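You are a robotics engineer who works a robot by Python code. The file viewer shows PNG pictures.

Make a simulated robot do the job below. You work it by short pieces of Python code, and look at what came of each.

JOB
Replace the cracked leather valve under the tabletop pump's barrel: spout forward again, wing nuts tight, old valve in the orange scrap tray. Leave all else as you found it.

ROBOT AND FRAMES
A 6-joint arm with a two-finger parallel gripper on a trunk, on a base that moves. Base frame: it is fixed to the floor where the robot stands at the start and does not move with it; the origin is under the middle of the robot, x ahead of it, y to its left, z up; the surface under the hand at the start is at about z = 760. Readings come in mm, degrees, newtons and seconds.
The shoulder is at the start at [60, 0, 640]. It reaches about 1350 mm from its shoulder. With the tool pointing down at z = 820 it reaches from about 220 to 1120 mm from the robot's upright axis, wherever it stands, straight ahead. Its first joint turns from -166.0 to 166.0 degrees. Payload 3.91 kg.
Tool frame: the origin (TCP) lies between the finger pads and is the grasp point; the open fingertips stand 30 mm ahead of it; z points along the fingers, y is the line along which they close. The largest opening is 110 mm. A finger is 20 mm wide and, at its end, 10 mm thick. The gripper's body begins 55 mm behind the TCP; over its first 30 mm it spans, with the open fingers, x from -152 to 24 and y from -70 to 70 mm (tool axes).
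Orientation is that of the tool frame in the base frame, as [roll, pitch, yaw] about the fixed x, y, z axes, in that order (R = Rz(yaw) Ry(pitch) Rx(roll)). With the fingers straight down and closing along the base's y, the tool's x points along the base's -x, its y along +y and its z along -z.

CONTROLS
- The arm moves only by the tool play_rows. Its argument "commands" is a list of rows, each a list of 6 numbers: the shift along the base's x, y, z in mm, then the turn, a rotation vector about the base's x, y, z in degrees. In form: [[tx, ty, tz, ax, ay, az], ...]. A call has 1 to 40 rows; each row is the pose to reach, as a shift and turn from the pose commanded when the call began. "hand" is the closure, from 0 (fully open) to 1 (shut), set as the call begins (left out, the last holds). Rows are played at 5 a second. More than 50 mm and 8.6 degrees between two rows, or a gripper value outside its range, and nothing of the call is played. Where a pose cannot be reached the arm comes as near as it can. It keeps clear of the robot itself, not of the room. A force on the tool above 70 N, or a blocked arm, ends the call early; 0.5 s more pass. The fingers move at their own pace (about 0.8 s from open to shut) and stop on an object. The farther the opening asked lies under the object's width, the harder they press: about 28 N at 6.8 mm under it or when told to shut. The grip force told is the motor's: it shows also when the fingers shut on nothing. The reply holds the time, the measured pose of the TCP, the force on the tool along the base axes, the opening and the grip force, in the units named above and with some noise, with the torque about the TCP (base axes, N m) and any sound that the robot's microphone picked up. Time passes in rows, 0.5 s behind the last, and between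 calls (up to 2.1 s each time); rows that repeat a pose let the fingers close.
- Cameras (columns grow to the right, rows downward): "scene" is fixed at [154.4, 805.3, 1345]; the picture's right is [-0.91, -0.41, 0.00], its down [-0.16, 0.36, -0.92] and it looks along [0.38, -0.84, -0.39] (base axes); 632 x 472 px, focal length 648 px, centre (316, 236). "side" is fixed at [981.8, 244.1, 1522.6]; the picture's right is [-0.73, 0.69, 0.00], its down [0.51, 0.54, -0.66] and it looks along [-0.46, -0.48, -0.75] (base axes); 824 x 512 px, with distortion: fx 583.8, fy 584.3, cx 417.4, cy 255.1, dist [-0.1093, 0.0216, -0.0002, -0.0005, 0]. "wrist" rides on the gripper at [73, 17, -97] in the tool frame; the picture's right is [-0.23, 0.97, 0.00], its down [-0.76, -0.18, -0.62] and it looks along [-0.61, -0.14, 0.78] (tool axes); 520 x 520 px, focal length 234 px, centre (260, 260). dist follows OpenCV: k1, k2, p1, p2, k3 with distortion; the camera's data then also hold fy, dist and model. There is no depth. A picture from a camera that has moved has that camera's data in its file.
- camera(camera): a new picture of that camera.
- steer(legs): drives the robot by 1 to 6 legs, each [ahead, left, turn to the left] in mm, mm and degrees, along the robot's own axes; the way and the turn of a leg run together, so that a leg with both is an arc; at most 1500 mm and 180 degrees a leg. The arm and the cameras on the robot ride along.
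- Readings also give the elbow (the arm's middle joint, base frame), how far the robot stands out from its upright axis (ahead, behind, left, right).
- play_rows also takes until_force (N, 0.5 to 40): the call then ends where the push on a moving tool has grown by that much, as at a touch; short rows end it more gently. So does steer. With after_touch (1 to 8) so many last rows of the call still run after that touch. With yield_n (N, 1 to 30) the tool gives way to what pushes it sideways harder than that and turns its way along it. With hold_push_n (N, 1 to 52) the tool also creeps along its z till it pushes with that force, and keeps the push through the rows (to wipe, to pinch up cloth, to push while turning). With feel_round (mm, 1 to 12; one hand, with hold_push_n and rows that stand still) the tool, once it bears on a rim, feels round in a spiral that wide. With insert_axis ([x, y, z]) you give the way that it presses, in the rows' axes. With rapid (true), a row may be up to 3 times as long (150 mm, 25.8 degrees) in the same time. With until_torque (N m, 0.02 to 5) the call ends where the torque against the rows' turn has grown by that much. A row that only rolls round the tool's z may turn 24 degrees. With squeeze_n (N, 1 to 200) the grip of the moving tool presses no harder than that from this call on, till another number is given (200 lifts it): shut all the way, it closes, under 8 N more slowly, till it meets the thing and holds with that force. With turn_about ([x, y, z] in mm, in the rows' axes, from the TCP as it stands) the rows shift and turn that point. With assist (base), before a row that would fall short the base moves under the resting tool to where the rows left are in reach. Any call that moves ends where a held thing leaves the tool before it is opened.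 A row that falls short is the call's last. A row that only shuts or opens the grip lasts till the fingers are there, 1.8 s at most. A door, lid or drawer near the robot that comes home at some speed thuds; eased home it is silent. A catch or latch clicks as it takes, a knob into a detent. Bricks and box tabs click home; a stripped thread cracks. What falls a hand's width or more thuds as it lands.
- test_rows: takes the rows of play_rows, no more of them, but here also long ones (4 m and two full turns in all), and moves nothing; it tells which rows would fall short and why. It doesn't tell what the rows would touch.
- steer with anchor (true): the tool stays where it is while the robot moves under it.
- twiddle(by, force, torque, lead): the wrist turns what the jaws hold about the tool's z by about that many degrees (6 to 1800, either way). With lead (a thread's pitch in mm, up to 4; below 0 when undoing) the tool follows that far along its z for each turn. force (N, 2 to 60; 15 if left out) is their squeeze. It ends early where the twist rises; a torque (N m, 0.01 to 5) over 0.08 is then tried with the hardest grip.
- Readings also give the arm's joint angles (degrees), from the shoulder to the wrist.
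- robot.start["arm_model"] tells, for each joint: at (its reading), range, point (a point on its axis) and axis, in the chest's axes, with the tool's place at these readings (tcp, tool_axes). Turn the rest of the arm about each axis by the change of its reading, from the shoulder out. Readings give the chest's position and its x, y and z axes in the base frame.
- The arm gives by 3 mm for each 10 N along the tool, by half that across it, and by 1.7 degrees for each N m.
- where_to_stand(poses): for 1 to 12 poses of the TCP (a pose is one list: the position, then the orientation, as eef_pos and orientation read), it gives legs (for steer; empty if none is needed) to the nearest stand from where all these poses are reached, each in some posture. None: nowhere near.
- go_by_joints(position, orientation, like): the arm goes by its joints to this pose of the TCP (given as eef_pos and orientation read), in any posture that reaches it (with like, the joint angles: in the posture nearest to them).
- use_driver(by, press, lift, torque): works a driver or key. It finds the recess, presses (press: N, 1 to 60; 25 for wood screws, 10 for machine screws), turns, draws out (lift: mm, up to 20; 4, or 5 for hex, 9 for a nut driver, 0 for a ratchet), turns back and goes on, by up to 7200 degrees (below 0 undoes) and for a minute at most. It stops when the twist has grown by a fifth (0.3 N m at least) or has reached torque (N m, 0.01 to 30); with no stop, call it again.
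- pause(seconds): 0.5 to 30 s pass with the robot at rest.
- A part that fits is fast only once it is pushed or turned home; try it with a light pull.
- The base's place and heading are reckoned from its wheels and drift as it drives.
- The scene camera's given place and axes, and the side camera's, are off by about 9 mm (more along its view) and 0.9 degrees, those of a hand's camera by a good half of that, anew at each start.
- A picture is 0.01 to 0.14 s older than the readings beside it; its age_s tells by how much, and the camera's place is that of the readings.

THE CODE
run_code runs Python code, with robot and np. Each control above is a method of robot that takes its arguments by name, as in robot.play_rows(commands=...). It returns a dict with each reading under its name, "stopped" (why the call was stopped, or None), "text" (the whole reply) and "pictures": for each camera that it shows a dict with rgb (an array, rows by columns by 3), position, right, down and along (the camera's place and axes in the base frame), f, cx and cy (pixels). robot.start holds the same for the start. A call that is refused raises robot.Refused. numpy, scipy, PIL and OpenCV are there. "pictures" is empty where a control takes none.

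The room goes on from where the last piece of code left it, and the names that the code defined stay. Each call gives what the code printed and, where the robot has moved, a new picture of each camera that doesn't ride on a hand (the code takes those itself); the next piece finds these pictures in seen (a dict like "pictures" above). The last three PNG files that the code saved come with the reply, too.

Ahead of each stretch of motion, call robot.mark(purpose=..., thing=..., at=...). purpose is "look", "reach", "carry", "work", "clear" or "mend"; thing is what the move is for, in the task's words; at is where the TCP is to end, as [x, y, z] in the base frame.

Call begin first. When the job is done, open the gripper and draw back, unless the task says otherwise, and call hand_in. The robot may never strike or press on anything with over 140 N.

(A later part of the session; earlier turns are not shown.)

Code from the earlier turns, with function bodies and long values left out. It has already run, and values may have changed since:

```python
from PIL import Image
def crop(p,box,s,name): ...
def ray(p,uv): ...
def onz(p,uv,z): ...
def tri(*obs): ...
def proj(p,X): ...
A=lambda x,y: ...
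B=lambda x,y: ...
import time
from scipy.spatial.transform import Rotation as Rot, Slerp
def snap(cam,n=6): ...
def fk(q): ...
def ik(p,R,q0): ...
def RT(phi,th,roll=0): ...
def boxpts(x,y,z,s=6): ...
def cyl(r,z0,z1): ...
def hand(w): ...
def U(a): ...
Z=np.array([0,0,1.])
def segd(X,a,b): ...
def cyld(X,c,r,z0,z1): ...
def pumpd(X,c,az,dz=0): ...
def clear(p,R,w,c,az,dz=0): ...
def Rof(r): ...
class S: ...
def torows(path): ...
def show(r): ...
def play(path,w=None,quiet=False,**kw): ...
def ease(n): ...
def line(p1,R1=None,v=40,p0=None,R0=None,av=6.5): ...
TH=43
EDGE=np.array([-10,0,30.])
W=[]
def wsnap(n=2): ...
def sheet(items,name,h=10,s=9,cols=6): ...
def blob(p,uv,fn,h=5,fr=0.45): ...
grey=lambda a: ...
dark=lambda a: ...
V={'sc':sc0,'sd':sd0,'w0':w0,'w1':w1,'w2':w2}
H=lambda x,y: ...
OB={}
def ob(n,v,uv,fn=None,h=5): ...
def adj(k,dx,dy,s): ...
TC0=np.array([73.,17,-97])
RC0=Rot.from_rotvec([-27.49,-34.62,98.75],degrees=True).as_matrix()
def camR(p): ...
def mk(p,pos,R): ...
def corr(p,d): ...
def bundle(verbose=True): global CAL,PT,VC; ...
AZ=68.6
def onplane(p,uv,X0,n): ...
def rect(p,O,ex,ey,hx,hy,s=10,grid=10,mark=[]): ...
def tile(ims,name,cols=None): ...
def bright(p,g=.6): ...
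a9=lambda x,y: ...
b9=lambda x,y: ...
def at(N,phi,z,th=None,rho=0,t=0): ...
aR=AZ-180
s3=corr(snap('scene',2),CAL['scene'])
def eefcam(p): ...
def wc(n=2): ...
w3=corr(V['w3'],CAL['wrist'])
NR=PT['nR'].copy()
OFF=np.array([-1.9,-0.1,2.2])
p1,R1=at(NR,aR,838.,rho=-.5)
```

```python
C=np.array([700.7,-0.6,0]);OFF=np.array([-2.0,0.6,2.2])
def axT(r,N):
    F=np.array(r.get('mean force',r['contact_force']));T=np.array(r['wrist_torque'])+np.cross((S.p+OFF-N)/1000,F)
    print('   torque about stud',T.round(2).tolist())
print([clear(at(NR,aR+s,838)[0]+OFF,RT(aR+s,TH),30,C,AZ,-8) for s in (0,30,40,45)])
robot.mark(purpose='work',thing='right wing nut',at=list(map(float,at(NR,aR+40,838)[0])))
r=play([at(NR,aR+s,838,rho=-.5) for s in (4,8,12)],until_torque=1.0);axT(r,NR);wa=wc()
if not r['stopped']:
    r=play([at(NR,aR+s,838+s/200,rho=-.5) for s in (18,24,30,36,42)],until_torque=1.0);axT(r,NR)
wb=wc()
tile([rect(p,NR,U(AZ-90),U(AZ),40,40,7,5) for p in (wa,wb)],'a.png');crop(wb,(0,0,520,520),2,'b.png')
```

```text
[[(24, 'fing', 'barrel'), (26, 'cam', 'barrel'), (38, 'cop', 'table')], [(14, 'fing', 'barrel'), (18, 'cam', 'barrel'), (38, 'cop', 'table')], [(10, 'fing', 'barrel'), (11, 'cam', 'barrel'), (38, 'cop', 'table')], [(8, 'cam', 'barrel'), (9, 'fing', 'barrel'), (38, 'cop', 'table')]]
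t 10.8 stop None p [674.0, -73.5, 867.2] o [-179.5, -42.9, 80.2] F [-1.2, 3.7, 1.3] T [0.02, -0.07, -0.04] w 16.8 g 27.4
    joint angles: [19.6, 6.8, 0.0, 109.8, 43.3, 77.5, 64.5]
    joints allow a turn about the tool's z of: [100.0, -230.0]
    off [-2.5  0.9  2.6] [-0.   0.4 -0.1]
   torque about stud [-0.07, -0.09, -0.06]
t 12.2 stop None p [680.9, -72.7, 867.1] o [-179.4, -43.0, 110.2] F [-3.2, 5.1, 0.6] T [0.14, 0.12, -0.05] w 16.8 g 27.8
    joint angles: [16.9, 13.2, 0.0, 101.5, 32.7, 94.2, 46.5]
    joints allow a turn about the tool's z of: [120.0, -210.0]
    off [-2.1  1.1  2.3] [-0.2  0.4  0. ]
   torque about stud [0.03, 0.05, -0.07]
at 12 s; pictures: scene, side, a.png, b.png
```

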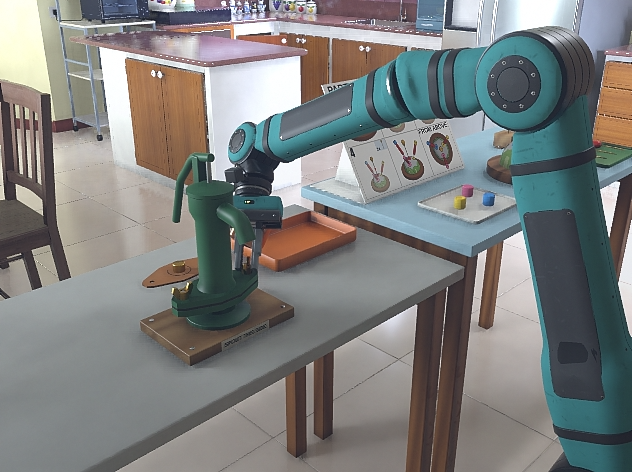

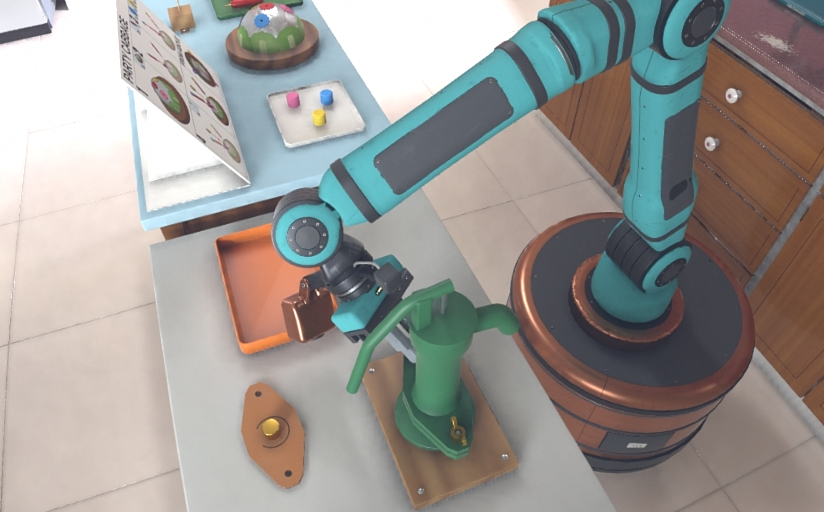

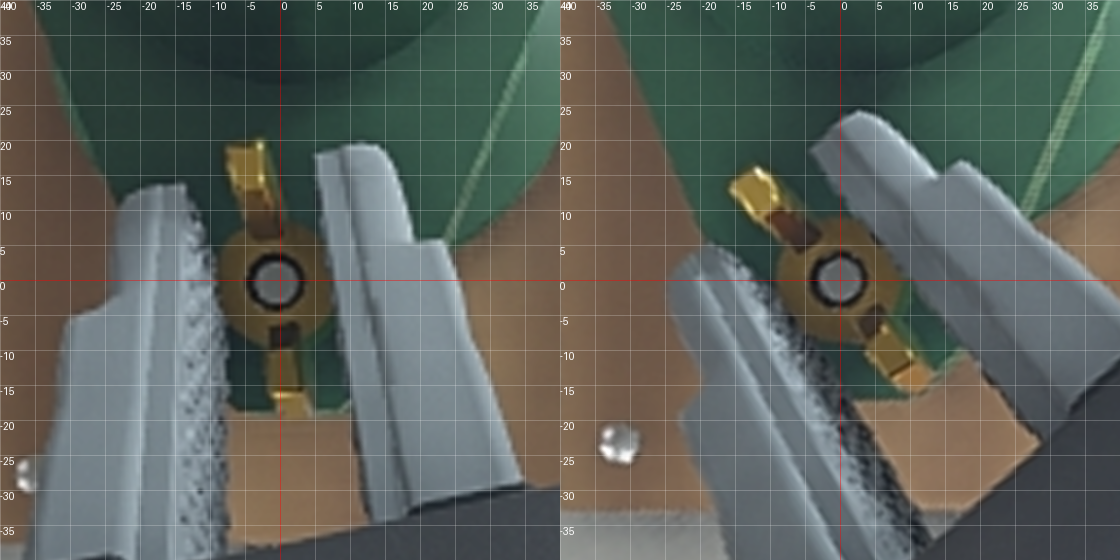

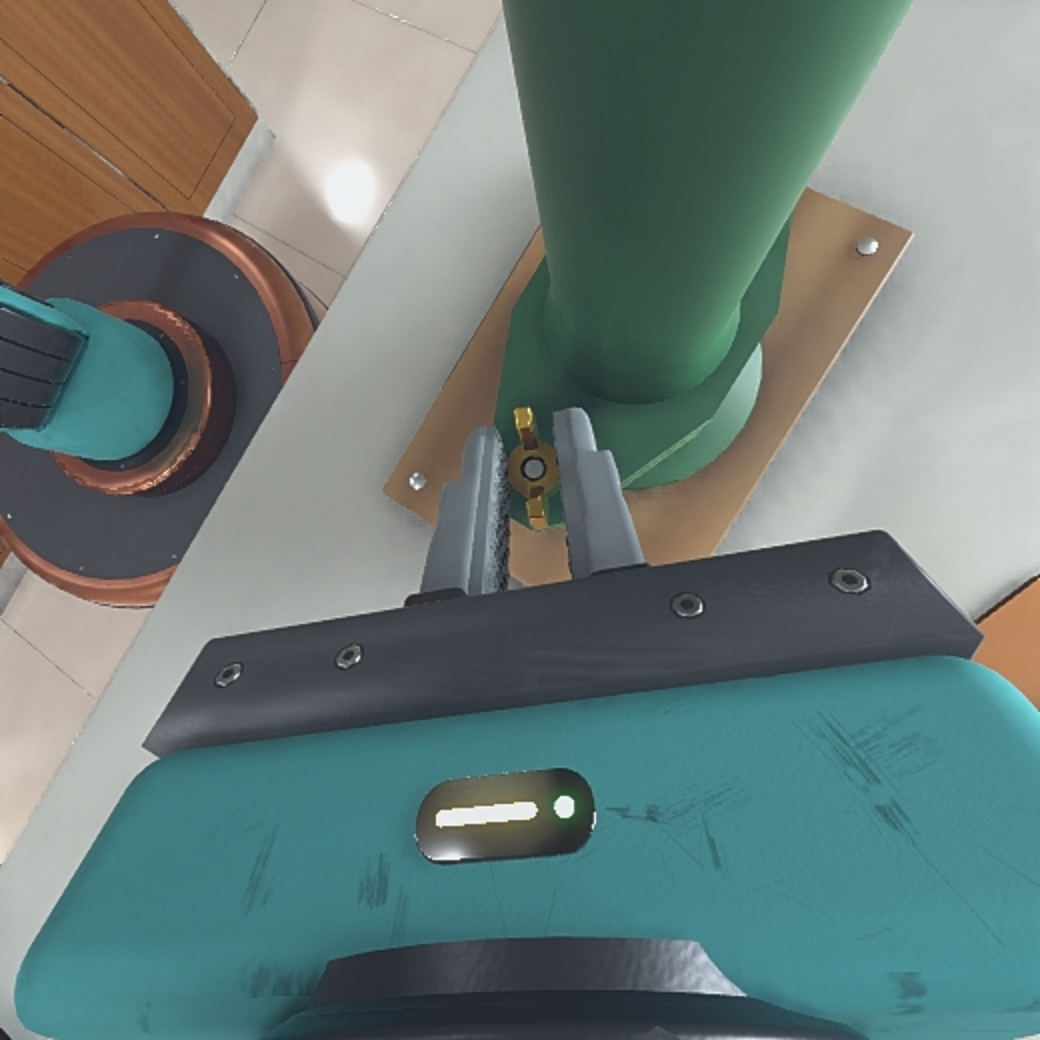

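```python
def wingpts(poly,s=.5):
    poly=np.array(poly,float);E=[]
    for a,b in zip(poly,np.roll(poly,-1,0)): E+=[a+(b-a)*t for t in np.linspace(0,1,int(np.linalg.norm(b-a)/s)+2)]
    E=np.array(E);return np.concatenate([np.c_[E[:,0],np.full(len(E),y),E[:,1]] for y in (-2.5,0,2.5)])
SH={'vis':wingpts([(6,-10),(10,-10),(19,2),(19,7),(16,10.5),(12,9),(6,0)]),'box':wingpts([(7,-8),(19,-8),(19,10),(7,10)]),'low':wingpts([(6,-10),(10,-10),(18,1),(18,5),(15,7.5),(12,7),(7,0)])}
R0=RT(0,TH)
def fd(X,e):
    L=(X-e)@R0;d=np.stack([-L[:,0],L[:,0]-20,-L[:,1]-5,L[:,1]-5,L[:,2]],1);m=d.max(1)
    return np.where(m>0,np.linalg.norm(np.maximum(d,0),axis=1),m)
def rz(a): c,s=np.cos(np.radians(a)),np.sin(np.radians(a));return np.array([[c,-s,0],[s,c,0],[0,0,1]])
HUB=np.array([9*U(a) for a in range(0,360,5)])
def loop(b,a,bb,n,c=0):
    cs,sn=np.cos(np.radians(b)),np.sin(np.radians(b));k=(abs(cs)**n+abs(sn)**n)**(-1/n)
    return np.array([c+a*k*cs,bb*k*sn,0])
def alpha(Wp,e,b):
    hi=b+125;lo=hi
    if fd(Wp@rz(hi).T,e).min()<0: return None
    while fd(Wp@rz(lo).T,e).min()>0.2:
        hi=lo;lo-=12
        if lo<b-30: return None
    for i in range(12):
        m=(lo+hi)/2
        if fd(Wp@rz(m).T,e).min()>0.2: hi=m
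        else: lo=m
    return hi
def ev(a,bb,n,c,dz,Wp,err,mu=1.,full=False):
    out=[]
    for b in range(0,360,15):
        e=loop(b,a,bb,n,c)+dz*Z+err;al=alpha(Wp,e,b)
        if al is None: out.append((b,0,-9,-9,-9));continue
        g=np.array([((alpha(Wp,e+.3*v,b) or al)-(alpha(Wp,e-.3*v,b) or al))/.6 for v in np.eye(3)]);nn=g/np.linalg.norm(g)
        X=Wp@rz(al).T;x=X[fd(X,e).argmin()];tau=np.cross(Z,x)
        v=loop(b+1,a,bb,n,c)-loop(b-1,a,bb,n,c);sl=v-tau*np.radians(g@v);sl/=np.linalg.norm(sl)+1e-9
        out.append((b,al-b,(nn+mu*sl)@tau,fd(Wp@rz(al+180).T,e).min(),fd(HUB,e).min()))
    out=np.array(out);return out if full else out[:,2:].min(0)
t=time.time()
for a,bb,n,dz in [(15,15,2,1),(16,16,3,1),(18,17,3,1),(18,17,4,0),(17,17,3,-2),(19,18,3,-2),(20,18,4,-2)]:
    print((a,bb,n,dz),{k:np.min([ev(a,bb,n,.5,dz,Wp,np.array(er)) for er in [(1.2,1.2,1),(-1.2,1.2,-1),(1.2,-1.2,-1),(-1.2,-1.2,1)]],0).round(1).tolist() for k,Wp in SH.items()})
print(time.time()-t)
print(ev(18,17,3,.5,0,SH['vis'],0,full=True))
```

```text
(15, 15, 2, 1) {'vis': [-2.0, 9.3, 0.0], 'box': [-2.2, 3.9, 0.0], 'low': [0.8, 10.5, 0.0]}
(16, 16, 3, 1) {'vis': [1.7, 10.5, 0.8], 'box': [5.0, 4.5, 0.8], 'low': [0.8, 11.7, 0.8]}
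(18, 17, 3, 1) {'vis': [4.3, 11.9, 1.8], 'box': [1.3, 6.4, 1.8], 'low': [4.5, 13.2, 1.8]}
(18, 17, 4, 0) {'vis': [2.9, 11.3, 1.8], 'box': [1.2, 5.4, 1.8], 'low': [5.3, 12.5, 1.8]}
(17, 17, 3, -2) {'vis': [0.4, 9.2, 1.7], 'box': [-2.6, 3.6, 1.7], 'low': [2.2, 10.4, 1.7]}
(19, 18, 3, -2) {'vis': [0.1, 10.7, 2.7], 'box': [4.1, 4.6, 2.7], 'low': [-0.0, 11.9, 2.7]}
(20, 18, 4, -2) {'vis': [2.7, 11.6, 2.8], 'box': [1.9, 6.1, 2.8], 'low': [5.1, 12.8, 2.8]}
16.297444581985474
[[  0.   39.6   5.9  13.    6.5]
 [ 15.   45.6  11.1  13.8   6.4]
 [ 30.   45.6  10.6  15.5   6.3]
 [ 45.   42.4  14.   16.9   6. ]
 [ 60.   43.3   9.8  16.9   5.1]
 [ 75.   48.4   6.4  15.5   3.8]
 [ 90.   51.7  12.7  14.4   3. ]
 [105.   42.   22.5  15.2   3.5]
 [120.   33.1  26.6  16.3   4.7]
 [135.   26.9  25.6  16.2   5.7]
 [150.   25.3  22.7  15.1   6. ]
 [165.   31.8  11.   14.5   6.1]
 [180.   39.6   7.5  13.1   6.2]
 [195.   43.9  10.4  14.3   6.1]
 [210.   44.5   9.7  15.7   6. ]
 [225.   40.6  15.3  17.    5.7]
 [240.   41.6  11.   16.9   4.7]
 [255.   47.2   8.2  15.6   3.5]
 [270.   50.2   8.5  14.7   3. ]
 [285.   41.7  23.4  15.3   3.8]
 [300.   33.1  26.6  16.2   5.1]
 [315.   26.9  25.6  15.9   6. ]
 [330.   25.3  22.7  15.3   6.3]
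 [345.   31.8  11.2  14.7   6.4]]
at 12 s; pictures: none, as the robot has not moved
```

```python
WK=46
def crank(N,a0,b,z,side=-1,k=1):
    e=loop(b,18.5,17,3.5,.5)*k
    return at(N,a0,z,rho=e[0],t=e[1]-side*(WK/2+5))
OFF=np.array([-1.8,0.1,2.2])
pa=[at(NR,aR+42,838.3,rho=-.5)]+[at(NR,aR+42*(1-t),838.3+9*t,t=8*t**3) for t in np.arange(1,7)/6]
pb=[crank(NR,aR,b,847.3+max(0,b-360)/360*2) for b in np.linspace(270,360+334,25)]
print(min(clear(p+OFF,R,WK,C,AZ,-8)[0] for p,R in pa),min(clear(p+OFF,R,WK,C,AZ,-8)[0] for p,R in pb))
robot.mark(purpose='work',thing='right wing nut',at=list(map(float,pb[-1][0])))
r=play(pa,w=WK)
r=play(pb,until_force=20)
wb=wc();sb=corr(snap('scene',3),CAL['scene'])
tile([rect(wb,NR,U(AZ-90),U(AZ),30,30,9,5),rect(bright(sb),NR,-U(AZ),Z,30,30,9,5),rect(bright(VC['sc']),NR,-U(AZ),Z,30,30,9,5)],'a.png')
```

```text
(6, 'fing', 'barrel') (4, 'fing', 'barrel')
t 15.3 stop None p [679.6, -77.5, 875.1] o [-179.4, -42.8, 68.2] F [0.2, -0.2, -0.6] T [0.02, 0.01, 0.03] w 45.7 g 0.1
    joint angles: [20.0, 4.4, 0.0, 111.7, 46.2, 70.4, 72.7]
    joints allow a turn about the tool's z of: [100.0, -240.0]
    off [-1.4 -0.9  1.2] [-0.   0.5  0. ]
t 21.8 stop None p [684.7, -97.8, 877.5] o [-179.3, -42.9, 68.3] F [-2.3, 1.4, -1.1] T [-0.01, 0.02, 0.01] w 46.3 g 1.0
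    joint angles: [21.7, 5.4, 0.0, 110.3, 45.7, 71.9, 71.8]
    joints allow a turn about the tool's z of: [100.0, -240.0]
    off [-0.6  0.4  1.8] [0.1 0.5 0.2]
at 22 s; pictures: scene, side, a.png
```

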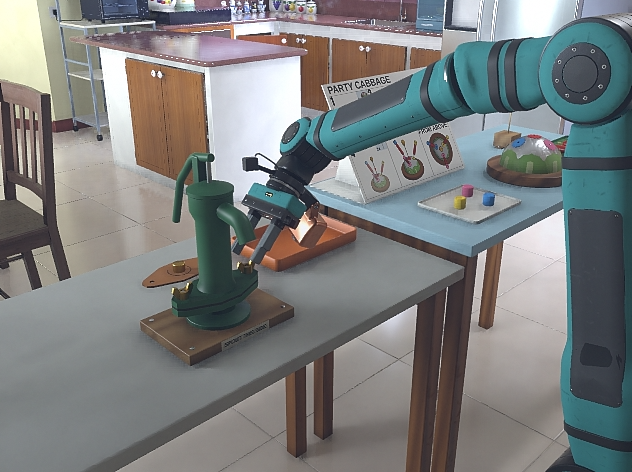

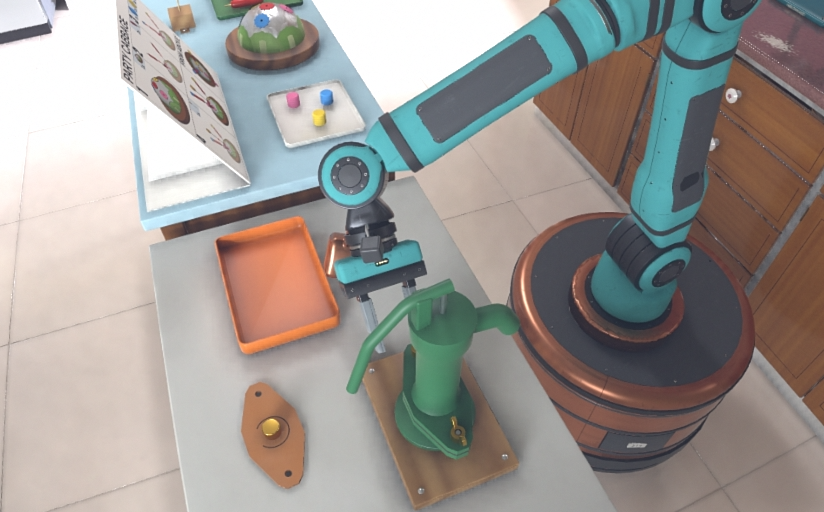

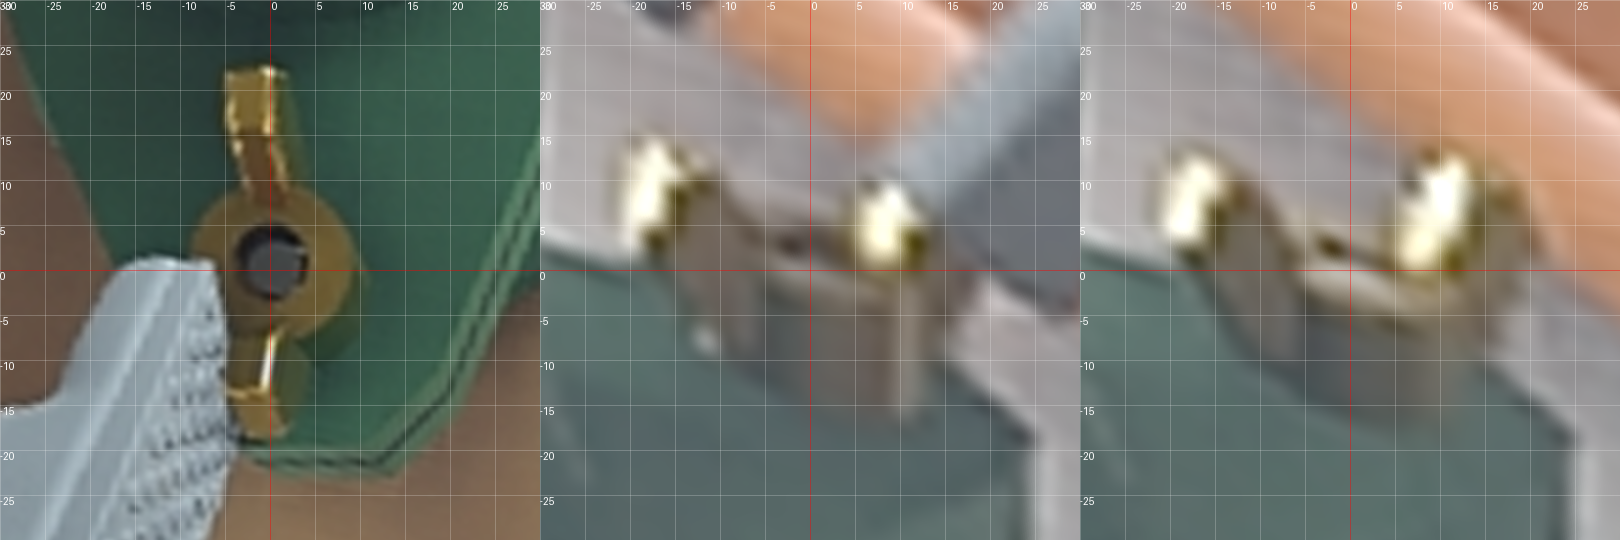

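```python
sb=corr(snap('scene',6),CAL['scene'])
def nn(p,box,s): 
    im=Image.fromarray(bright(p)['rgb']).crop(box);return im.resize((im.width*s,im.height*s),Image.NEAREST)
tile([nn(VC['sc'],(232,252,262,282),18),nn(sb,(232,252,262,282),18)],'a.png')
print(proj(sb,NR),proj(sb,NR+10*Z),wb['position'])
tile([rect(bright(w3),NR,U(AZ-90),U(AZ),12,12,22,2),rect(bright(wb),NR,U(AZ-90),U(AZ),12,12,22,2)],'b.png');print(w3['position'])
```

```text
[246.5 266.4] [246.3 261.2] [ 692.8 -117.7 1004.9]
[678.7 -92.8 994.6]
at 22 s; pictures: a.png, b.png
```

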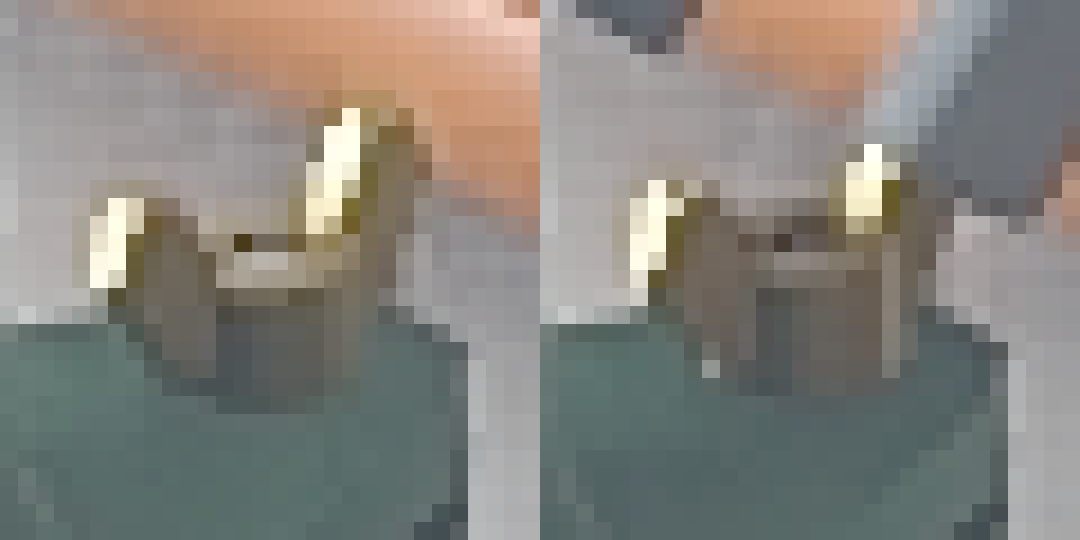

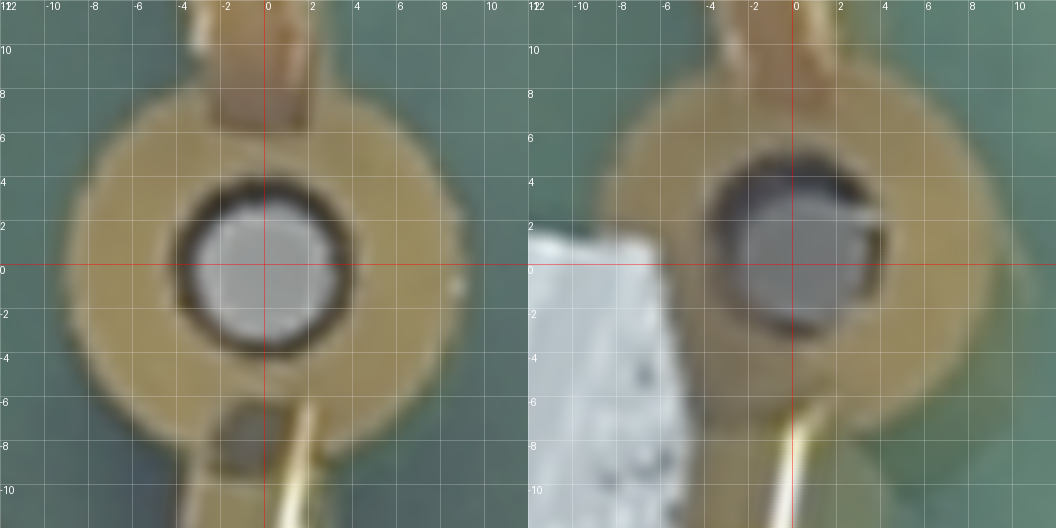

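```python
def spin(N,a0,b0,b1,z0,z1,side=-1,guard=20,**kw):
    n=int(np.ceil(abs(b1-b0)/18))
    return play([crank(N,a0,b0+(b1-b0)*t,z0+(z1-z0)*t,side) for t in np.arange(1,n+1)/n],until_force=guard,**kw)
def looknut(N,a0,box):
    global wb,sb
    wb=wc();sb=corr(snap('scene',3),CAL['scene'])
    tile([rect(bright(wb,.8),N,U(a0+90),-U(a0),27,27,10,5),nn(sb,box,18),nn(VC['sc'],box,18)],'a.png')
bR=(232,250,262,280);bL=(167,274,197,304)
r=spin(NR,aR,334,334+720,849.1,851.8)
looknut(NR,aR,bR)
```

```text
t 32.2 stop None p [683.3, -98.0, 879.8] o [-179.3, -42.8, 68.3] F [-0.9, 0.6, -0.2] T [0.04, 0.05, 0.0] w 46.2 g 0.8
    joint angles: [21.7, 5.2, 0.0, 110.2, 45.6, 72.1, 72.0]
    joints allow a turn about the tool's z of: [100.0, -240.0]
    off [-2.   0.2  1.4] [0.  0.6 0.2]
at 32 s; pictures: scene, side, a.png
```

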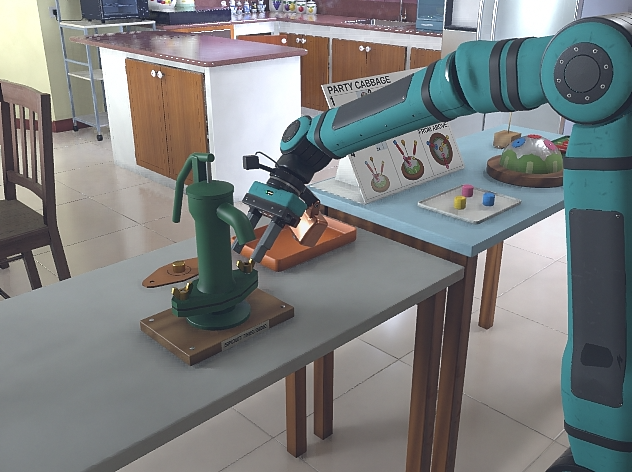

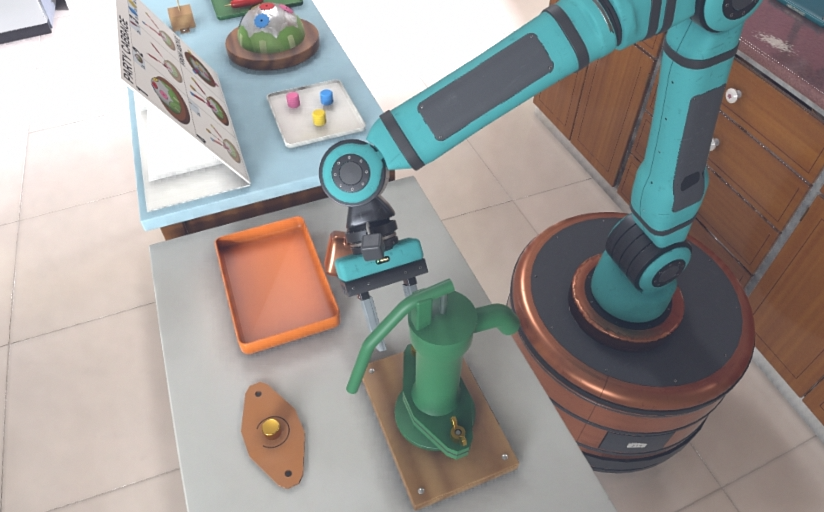

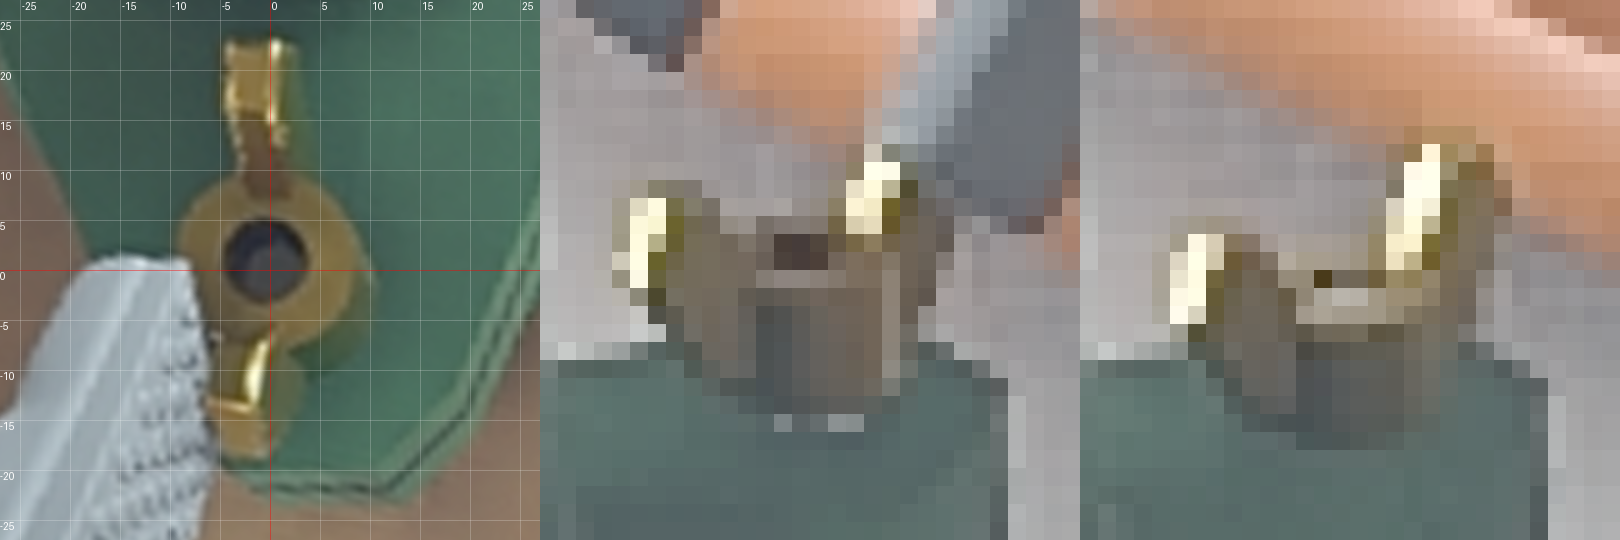

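```python
sb3=sb
r=spin(NR,aR,334,334+360,851.8,853.0)
looknut(NR,aR,bR);sb4=sb
tile([nn(sb3,bR,18),nn(sb4,bR,18)],'b.png')
```

```text
t 37.5 stop None p [683.1, -96.9, 881.0] o [-179.3, -43.0, 68.3] F [-1.6, 0.8, -0.1] T [0.04, 0.0, 0.01] w 46.2 g 1.1
    joint angles: [21.7, 5.2, 0.0, 110.1, 45.6, 72.2, 72.1]
    joints allow a turn about the tool's z of: [100.0, -240.0]
    off [-2.2  1.3  1.4] [0.2 0.5 0.2]
at 37 s; pictures: scene, side, a.png, b.png
```

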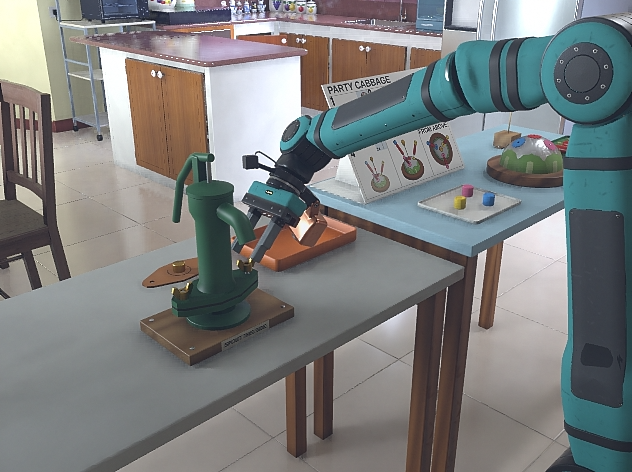

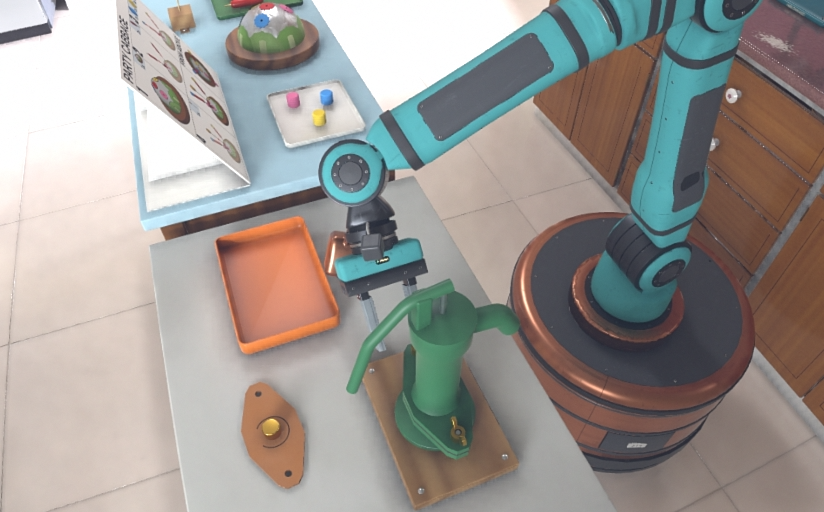

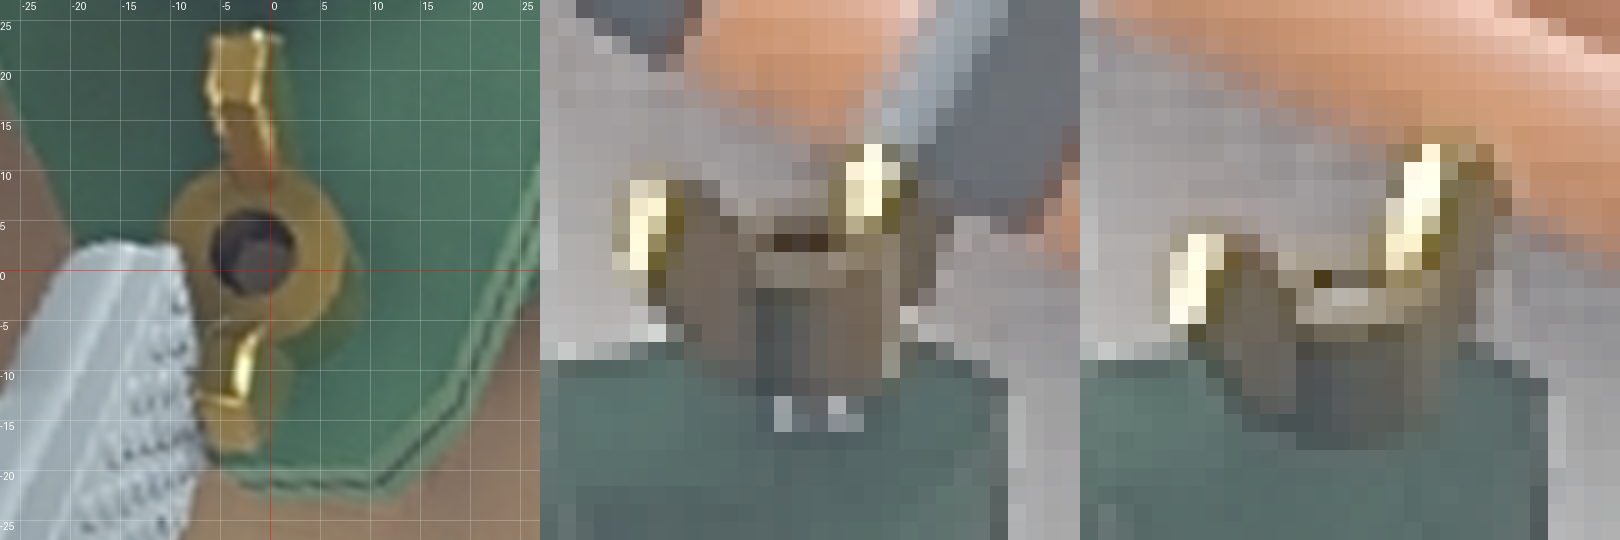

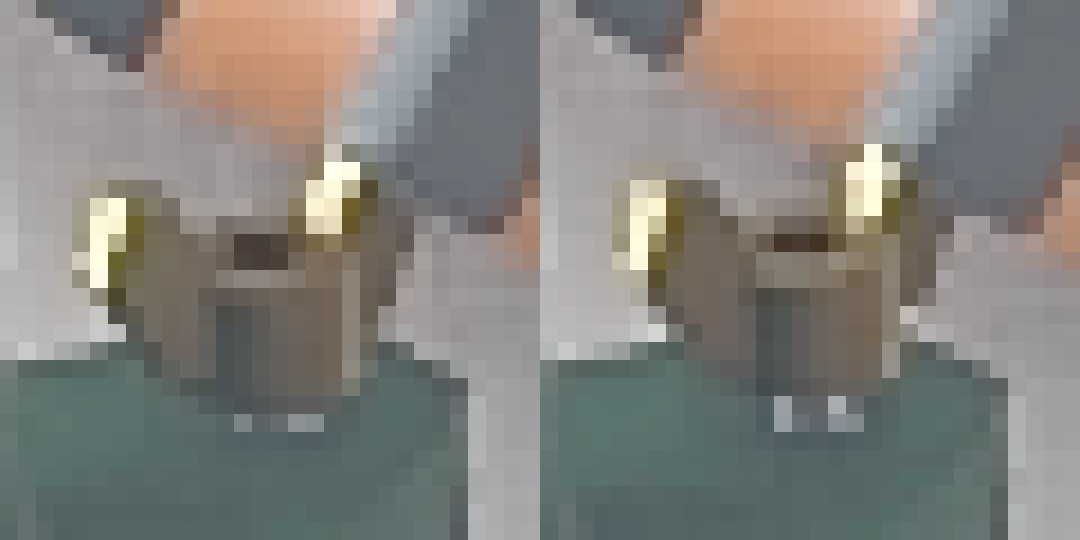

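```python
r=spin(NR,aR,334,334+360,853.0,854.2)
looknut(NR,aR,bR);sb5=sb
tile([nn(sb3,bR,18),nn(sb4,bR,18),nn(sb5,bR,18)],'b.png')
```

```text
t 43.1 stop None p [684.1, -96.6, 882.1] o [-179.4, -42.8, 68.3] F [-0.1, -0.9, 0.2] T [-0.02, 0.0, 0.0] w 46.0 g 0.0
    joint angles: [21.7, 5.2, 0.0, 110.0, 45.6, 72.2, 72.2]
    joints allow a turn about the tool's z of: [100.0, -240.0]
    off [-1.2  1.6  1.3] [-0.   0.5  0.1]
at 43 s; pictures: scene, side, a.png, b.png
```

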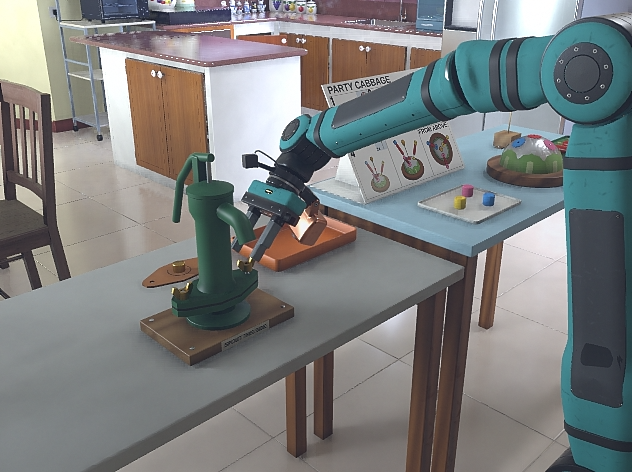

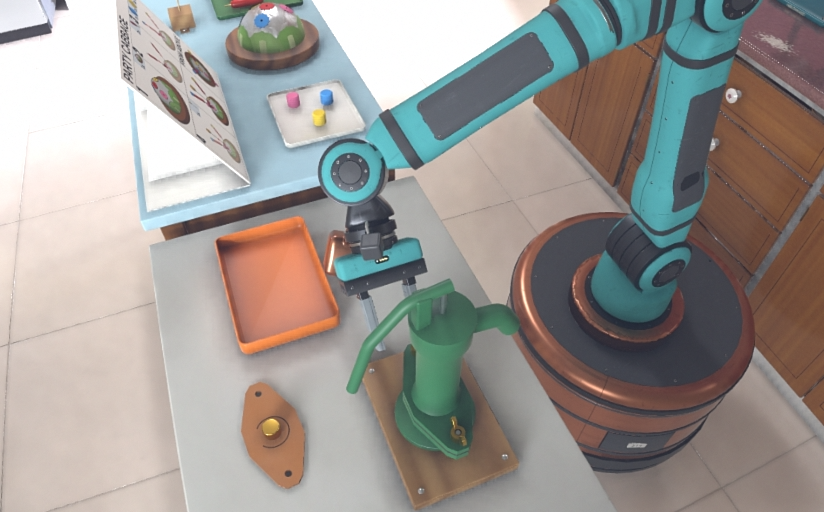

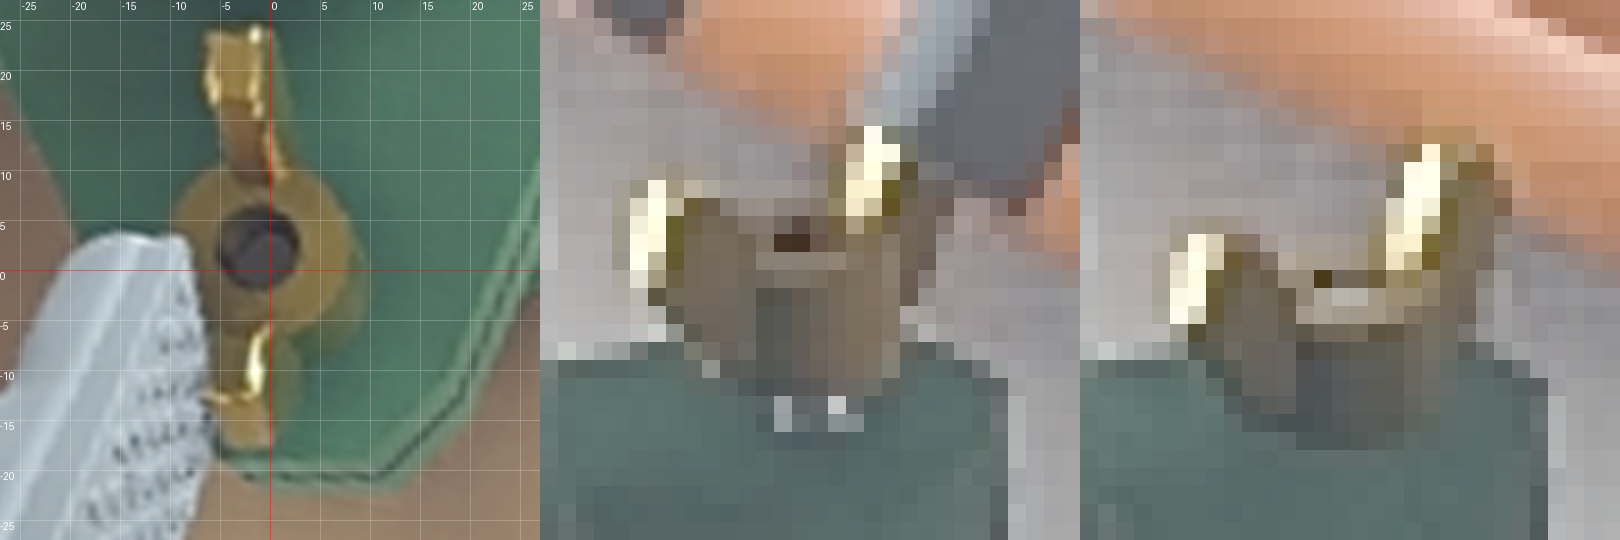

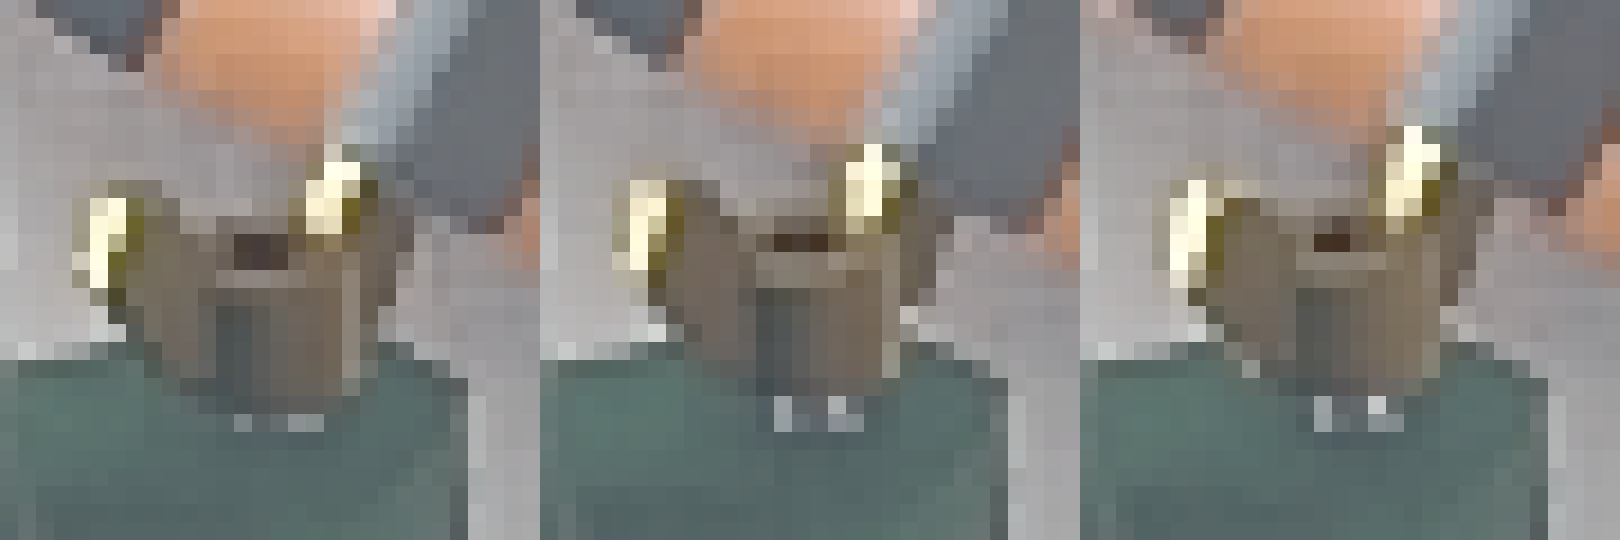

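```python
T0=np.array([429.7,-409.4,1019.2]);Rs=RT(0,0)
tile([rect(bright(VC['sc']),T0+100*Z,np.array([-1.,0,0]),Z,180,140,3,20)],'a.png')
sd5=corr(snap('side',2),CAL['side'])
b4=lambda x,y:(340+x/4,y/4);c6=lambda x,y:(280+x/6,y/6)
for n,a,b in [('cop low outer +y',b4(97,372),c6(265,415)),('cop low inner +y',b4(182,437),c6(388,420)),('cop top outer',b4(165,268),c6(258,150)),('hinge',b4(250,265),c6(352,62)),('finger',b4(357,650),c6(745,627))]:
    X,e=tri((VC['sc'],a),(VC['sd'],b));print(n,Rs.T@(X-T0),e)
Tn=S.p+OFF
for n,a,b in [('cam centre',b4(596,341),(249,161))]:
    o1,d1=ray(VC['sc'],a);o2,d2=ray(sb5,b)
    o1,d1,o2,d2=Rs.T@(o1-T0),Rs.T@d1,S.R.T@(o2-Tn),S.R.T@d2
    k=np.linalg.lstsq(np.c_[d1,-d2],o2-o1,rcond=None)[0];print(n,o1+k[0]*d1,o2+k[1]*d2)
crop(bright(sb5),(180,110,360,290),6,'b.png')
```

```text
cop low outer +y [-148.    52.3  -83.5] [1.5, 1.5]
cop low inner +y [-106.1   41.1  -56.8] [1.7, 1.7]
cop top outer [-124.7   26.1 -130.2] [1.2, 1.2]
hinge [ -86.7   12.1 -133.1] [0.2, 0.2]
finger [-8.9 62.2 32.9] [0.4, 0.4]
cam centre [  80.    23.  -112.3] [  79.8   23.3 -110.6]
at 43 s; pictures: a.png, b.png
```

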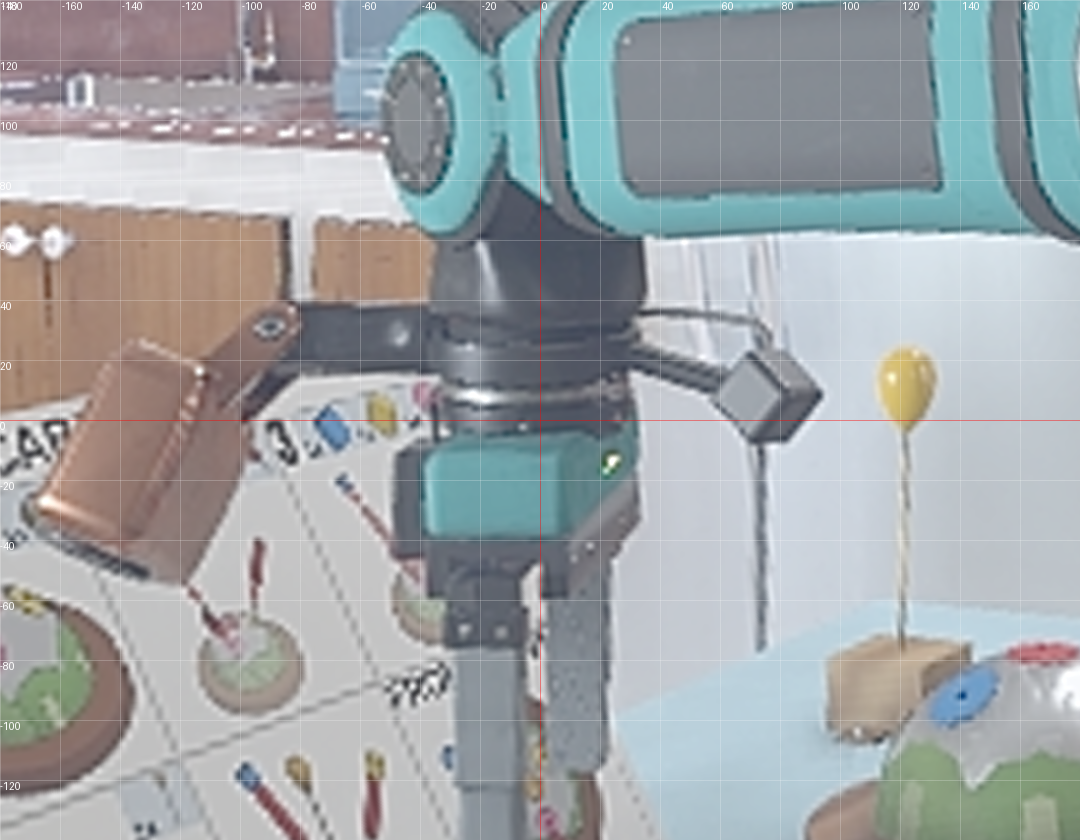

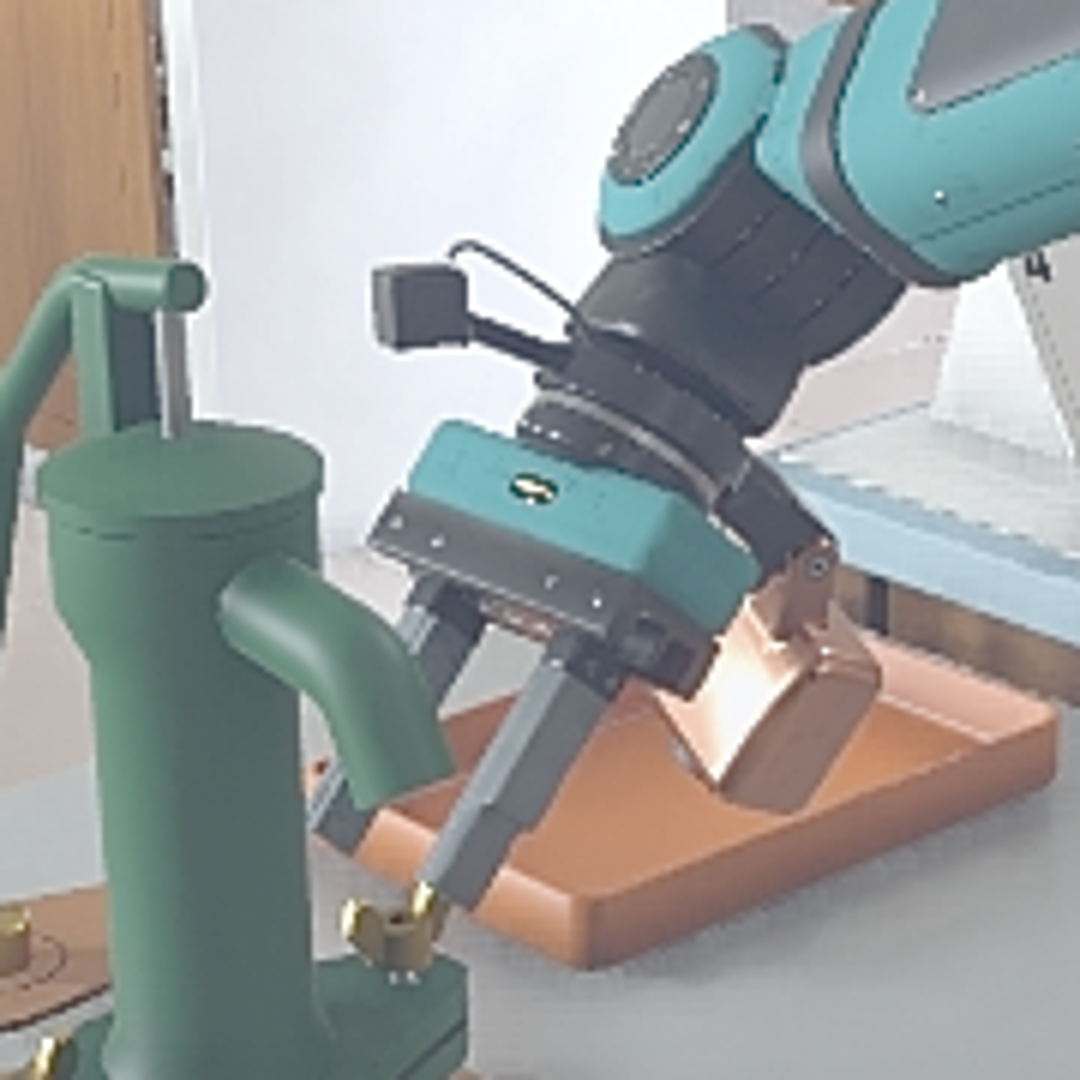

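```python
_hand=hand
CAMB=boxpts((-13,13),(-13,13),(-13,13),4)@RC0.T+np.array([80,22,-110.])
COPB=boxpts((-56,0),(-48,48),(-62,0))@Rot.from_euler('y',-30,degrees=True).as_matrix().T+np.array([-104,0,-52.])
print(COPB.min(0),COPB.max(0))
def hand(w):
    h=_hand(w);h['cam']=CAMB;h['cop']=COPB;return h
TG=34;OFF=np.array([-1.7,0.6,1.8])
pa=[at(NR,aR,854.2,42,rho=15,t=12),at(NR,aR,852,39.5,rho=9,t=4),at(NR,aR,847,36.5,rho=3,t=0),at(NR,aR,843,TG,rho=.5)]
print([clear(p+OFF,R,WK,C,AZ,-8)[0] for p,R in pa])
robot.mark(purpose='reach',thing='right wing nut',at=list(map(float,pa[-1][0])))
r=play(pa,until_force=8)
assert not r['stopped']
r=play(pa[-1:],w=0)
wa=wc()
assert 15<r['grip_width']<19
gR=(S.p.copy(),S.R.copy())
robot.mark(purpose='carry',thing='right wing nut',at=[575,-125,792])
r=play(line(S.p+14*Z,v=3.5),until_force=6)
looknut(NR,aR,bR);nutR_held=wb
```

```text
[-152.5  -48.  -133.7] [-73.  48. -52.]
[(37, 'fing', 'barrel'), (33, 'fing', 'barrel'), (27, 'cam', 'barrel'), (17, 'cam', 'barrel')]
t 45.0 stop None p [673.6, -70.2, 874.9] o [180.0, -33.9, 68.5] F [-0.7, 0.0, -0.2] T [0.03, 0.02, 0.03] w 46.0 g 0.0
    joint angles: [17.1, 3.0, 0.0, 111.2, 37.0, 67.6, 79.2]
    joints allow a turn about the tool's z of: [90.0, -250.0]
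    off [-1.4  0.1  3.2] [-0.1  0.  -0.1]
t 45.7 stop None p [673.6, -70.3, 874.6] o [-179.9, -33.9, 68.6] F [-0.8, 2.1, 1.3] T [0.02, 0.07, 0.0] w 16.9 g 28.3
    mean force: [0.12, 0.03, 0.25]
    joint angles: [17.1, 3.0, 0.0, 111.2, 36.9, 67.7, 79.2]
    joints allow a turn about the tool's z of: [90.0, -250.0]
    off [-1.4  0.   2.9] [-0.1  0.1  0.1]
t 46.9 stop None p [672.9, -68.9, 886.6] o [-179.9, -33.9, 68.6] F [-0.9, -0.2, -0.4] T [-0.01, 0.01, -0.02] w 16.9 g 28.1
    joint angles: [17.1, 2.6, 0.0, 110.3, 36.5, 68.7, 80.1]
    joints allow a turn about the tool's z of: [90.0, -250.0]
    off [-2.1  1.4  0.9] [-0.1  0.1  0.1]
at 47 s; pictures: scene, side, a.png
```

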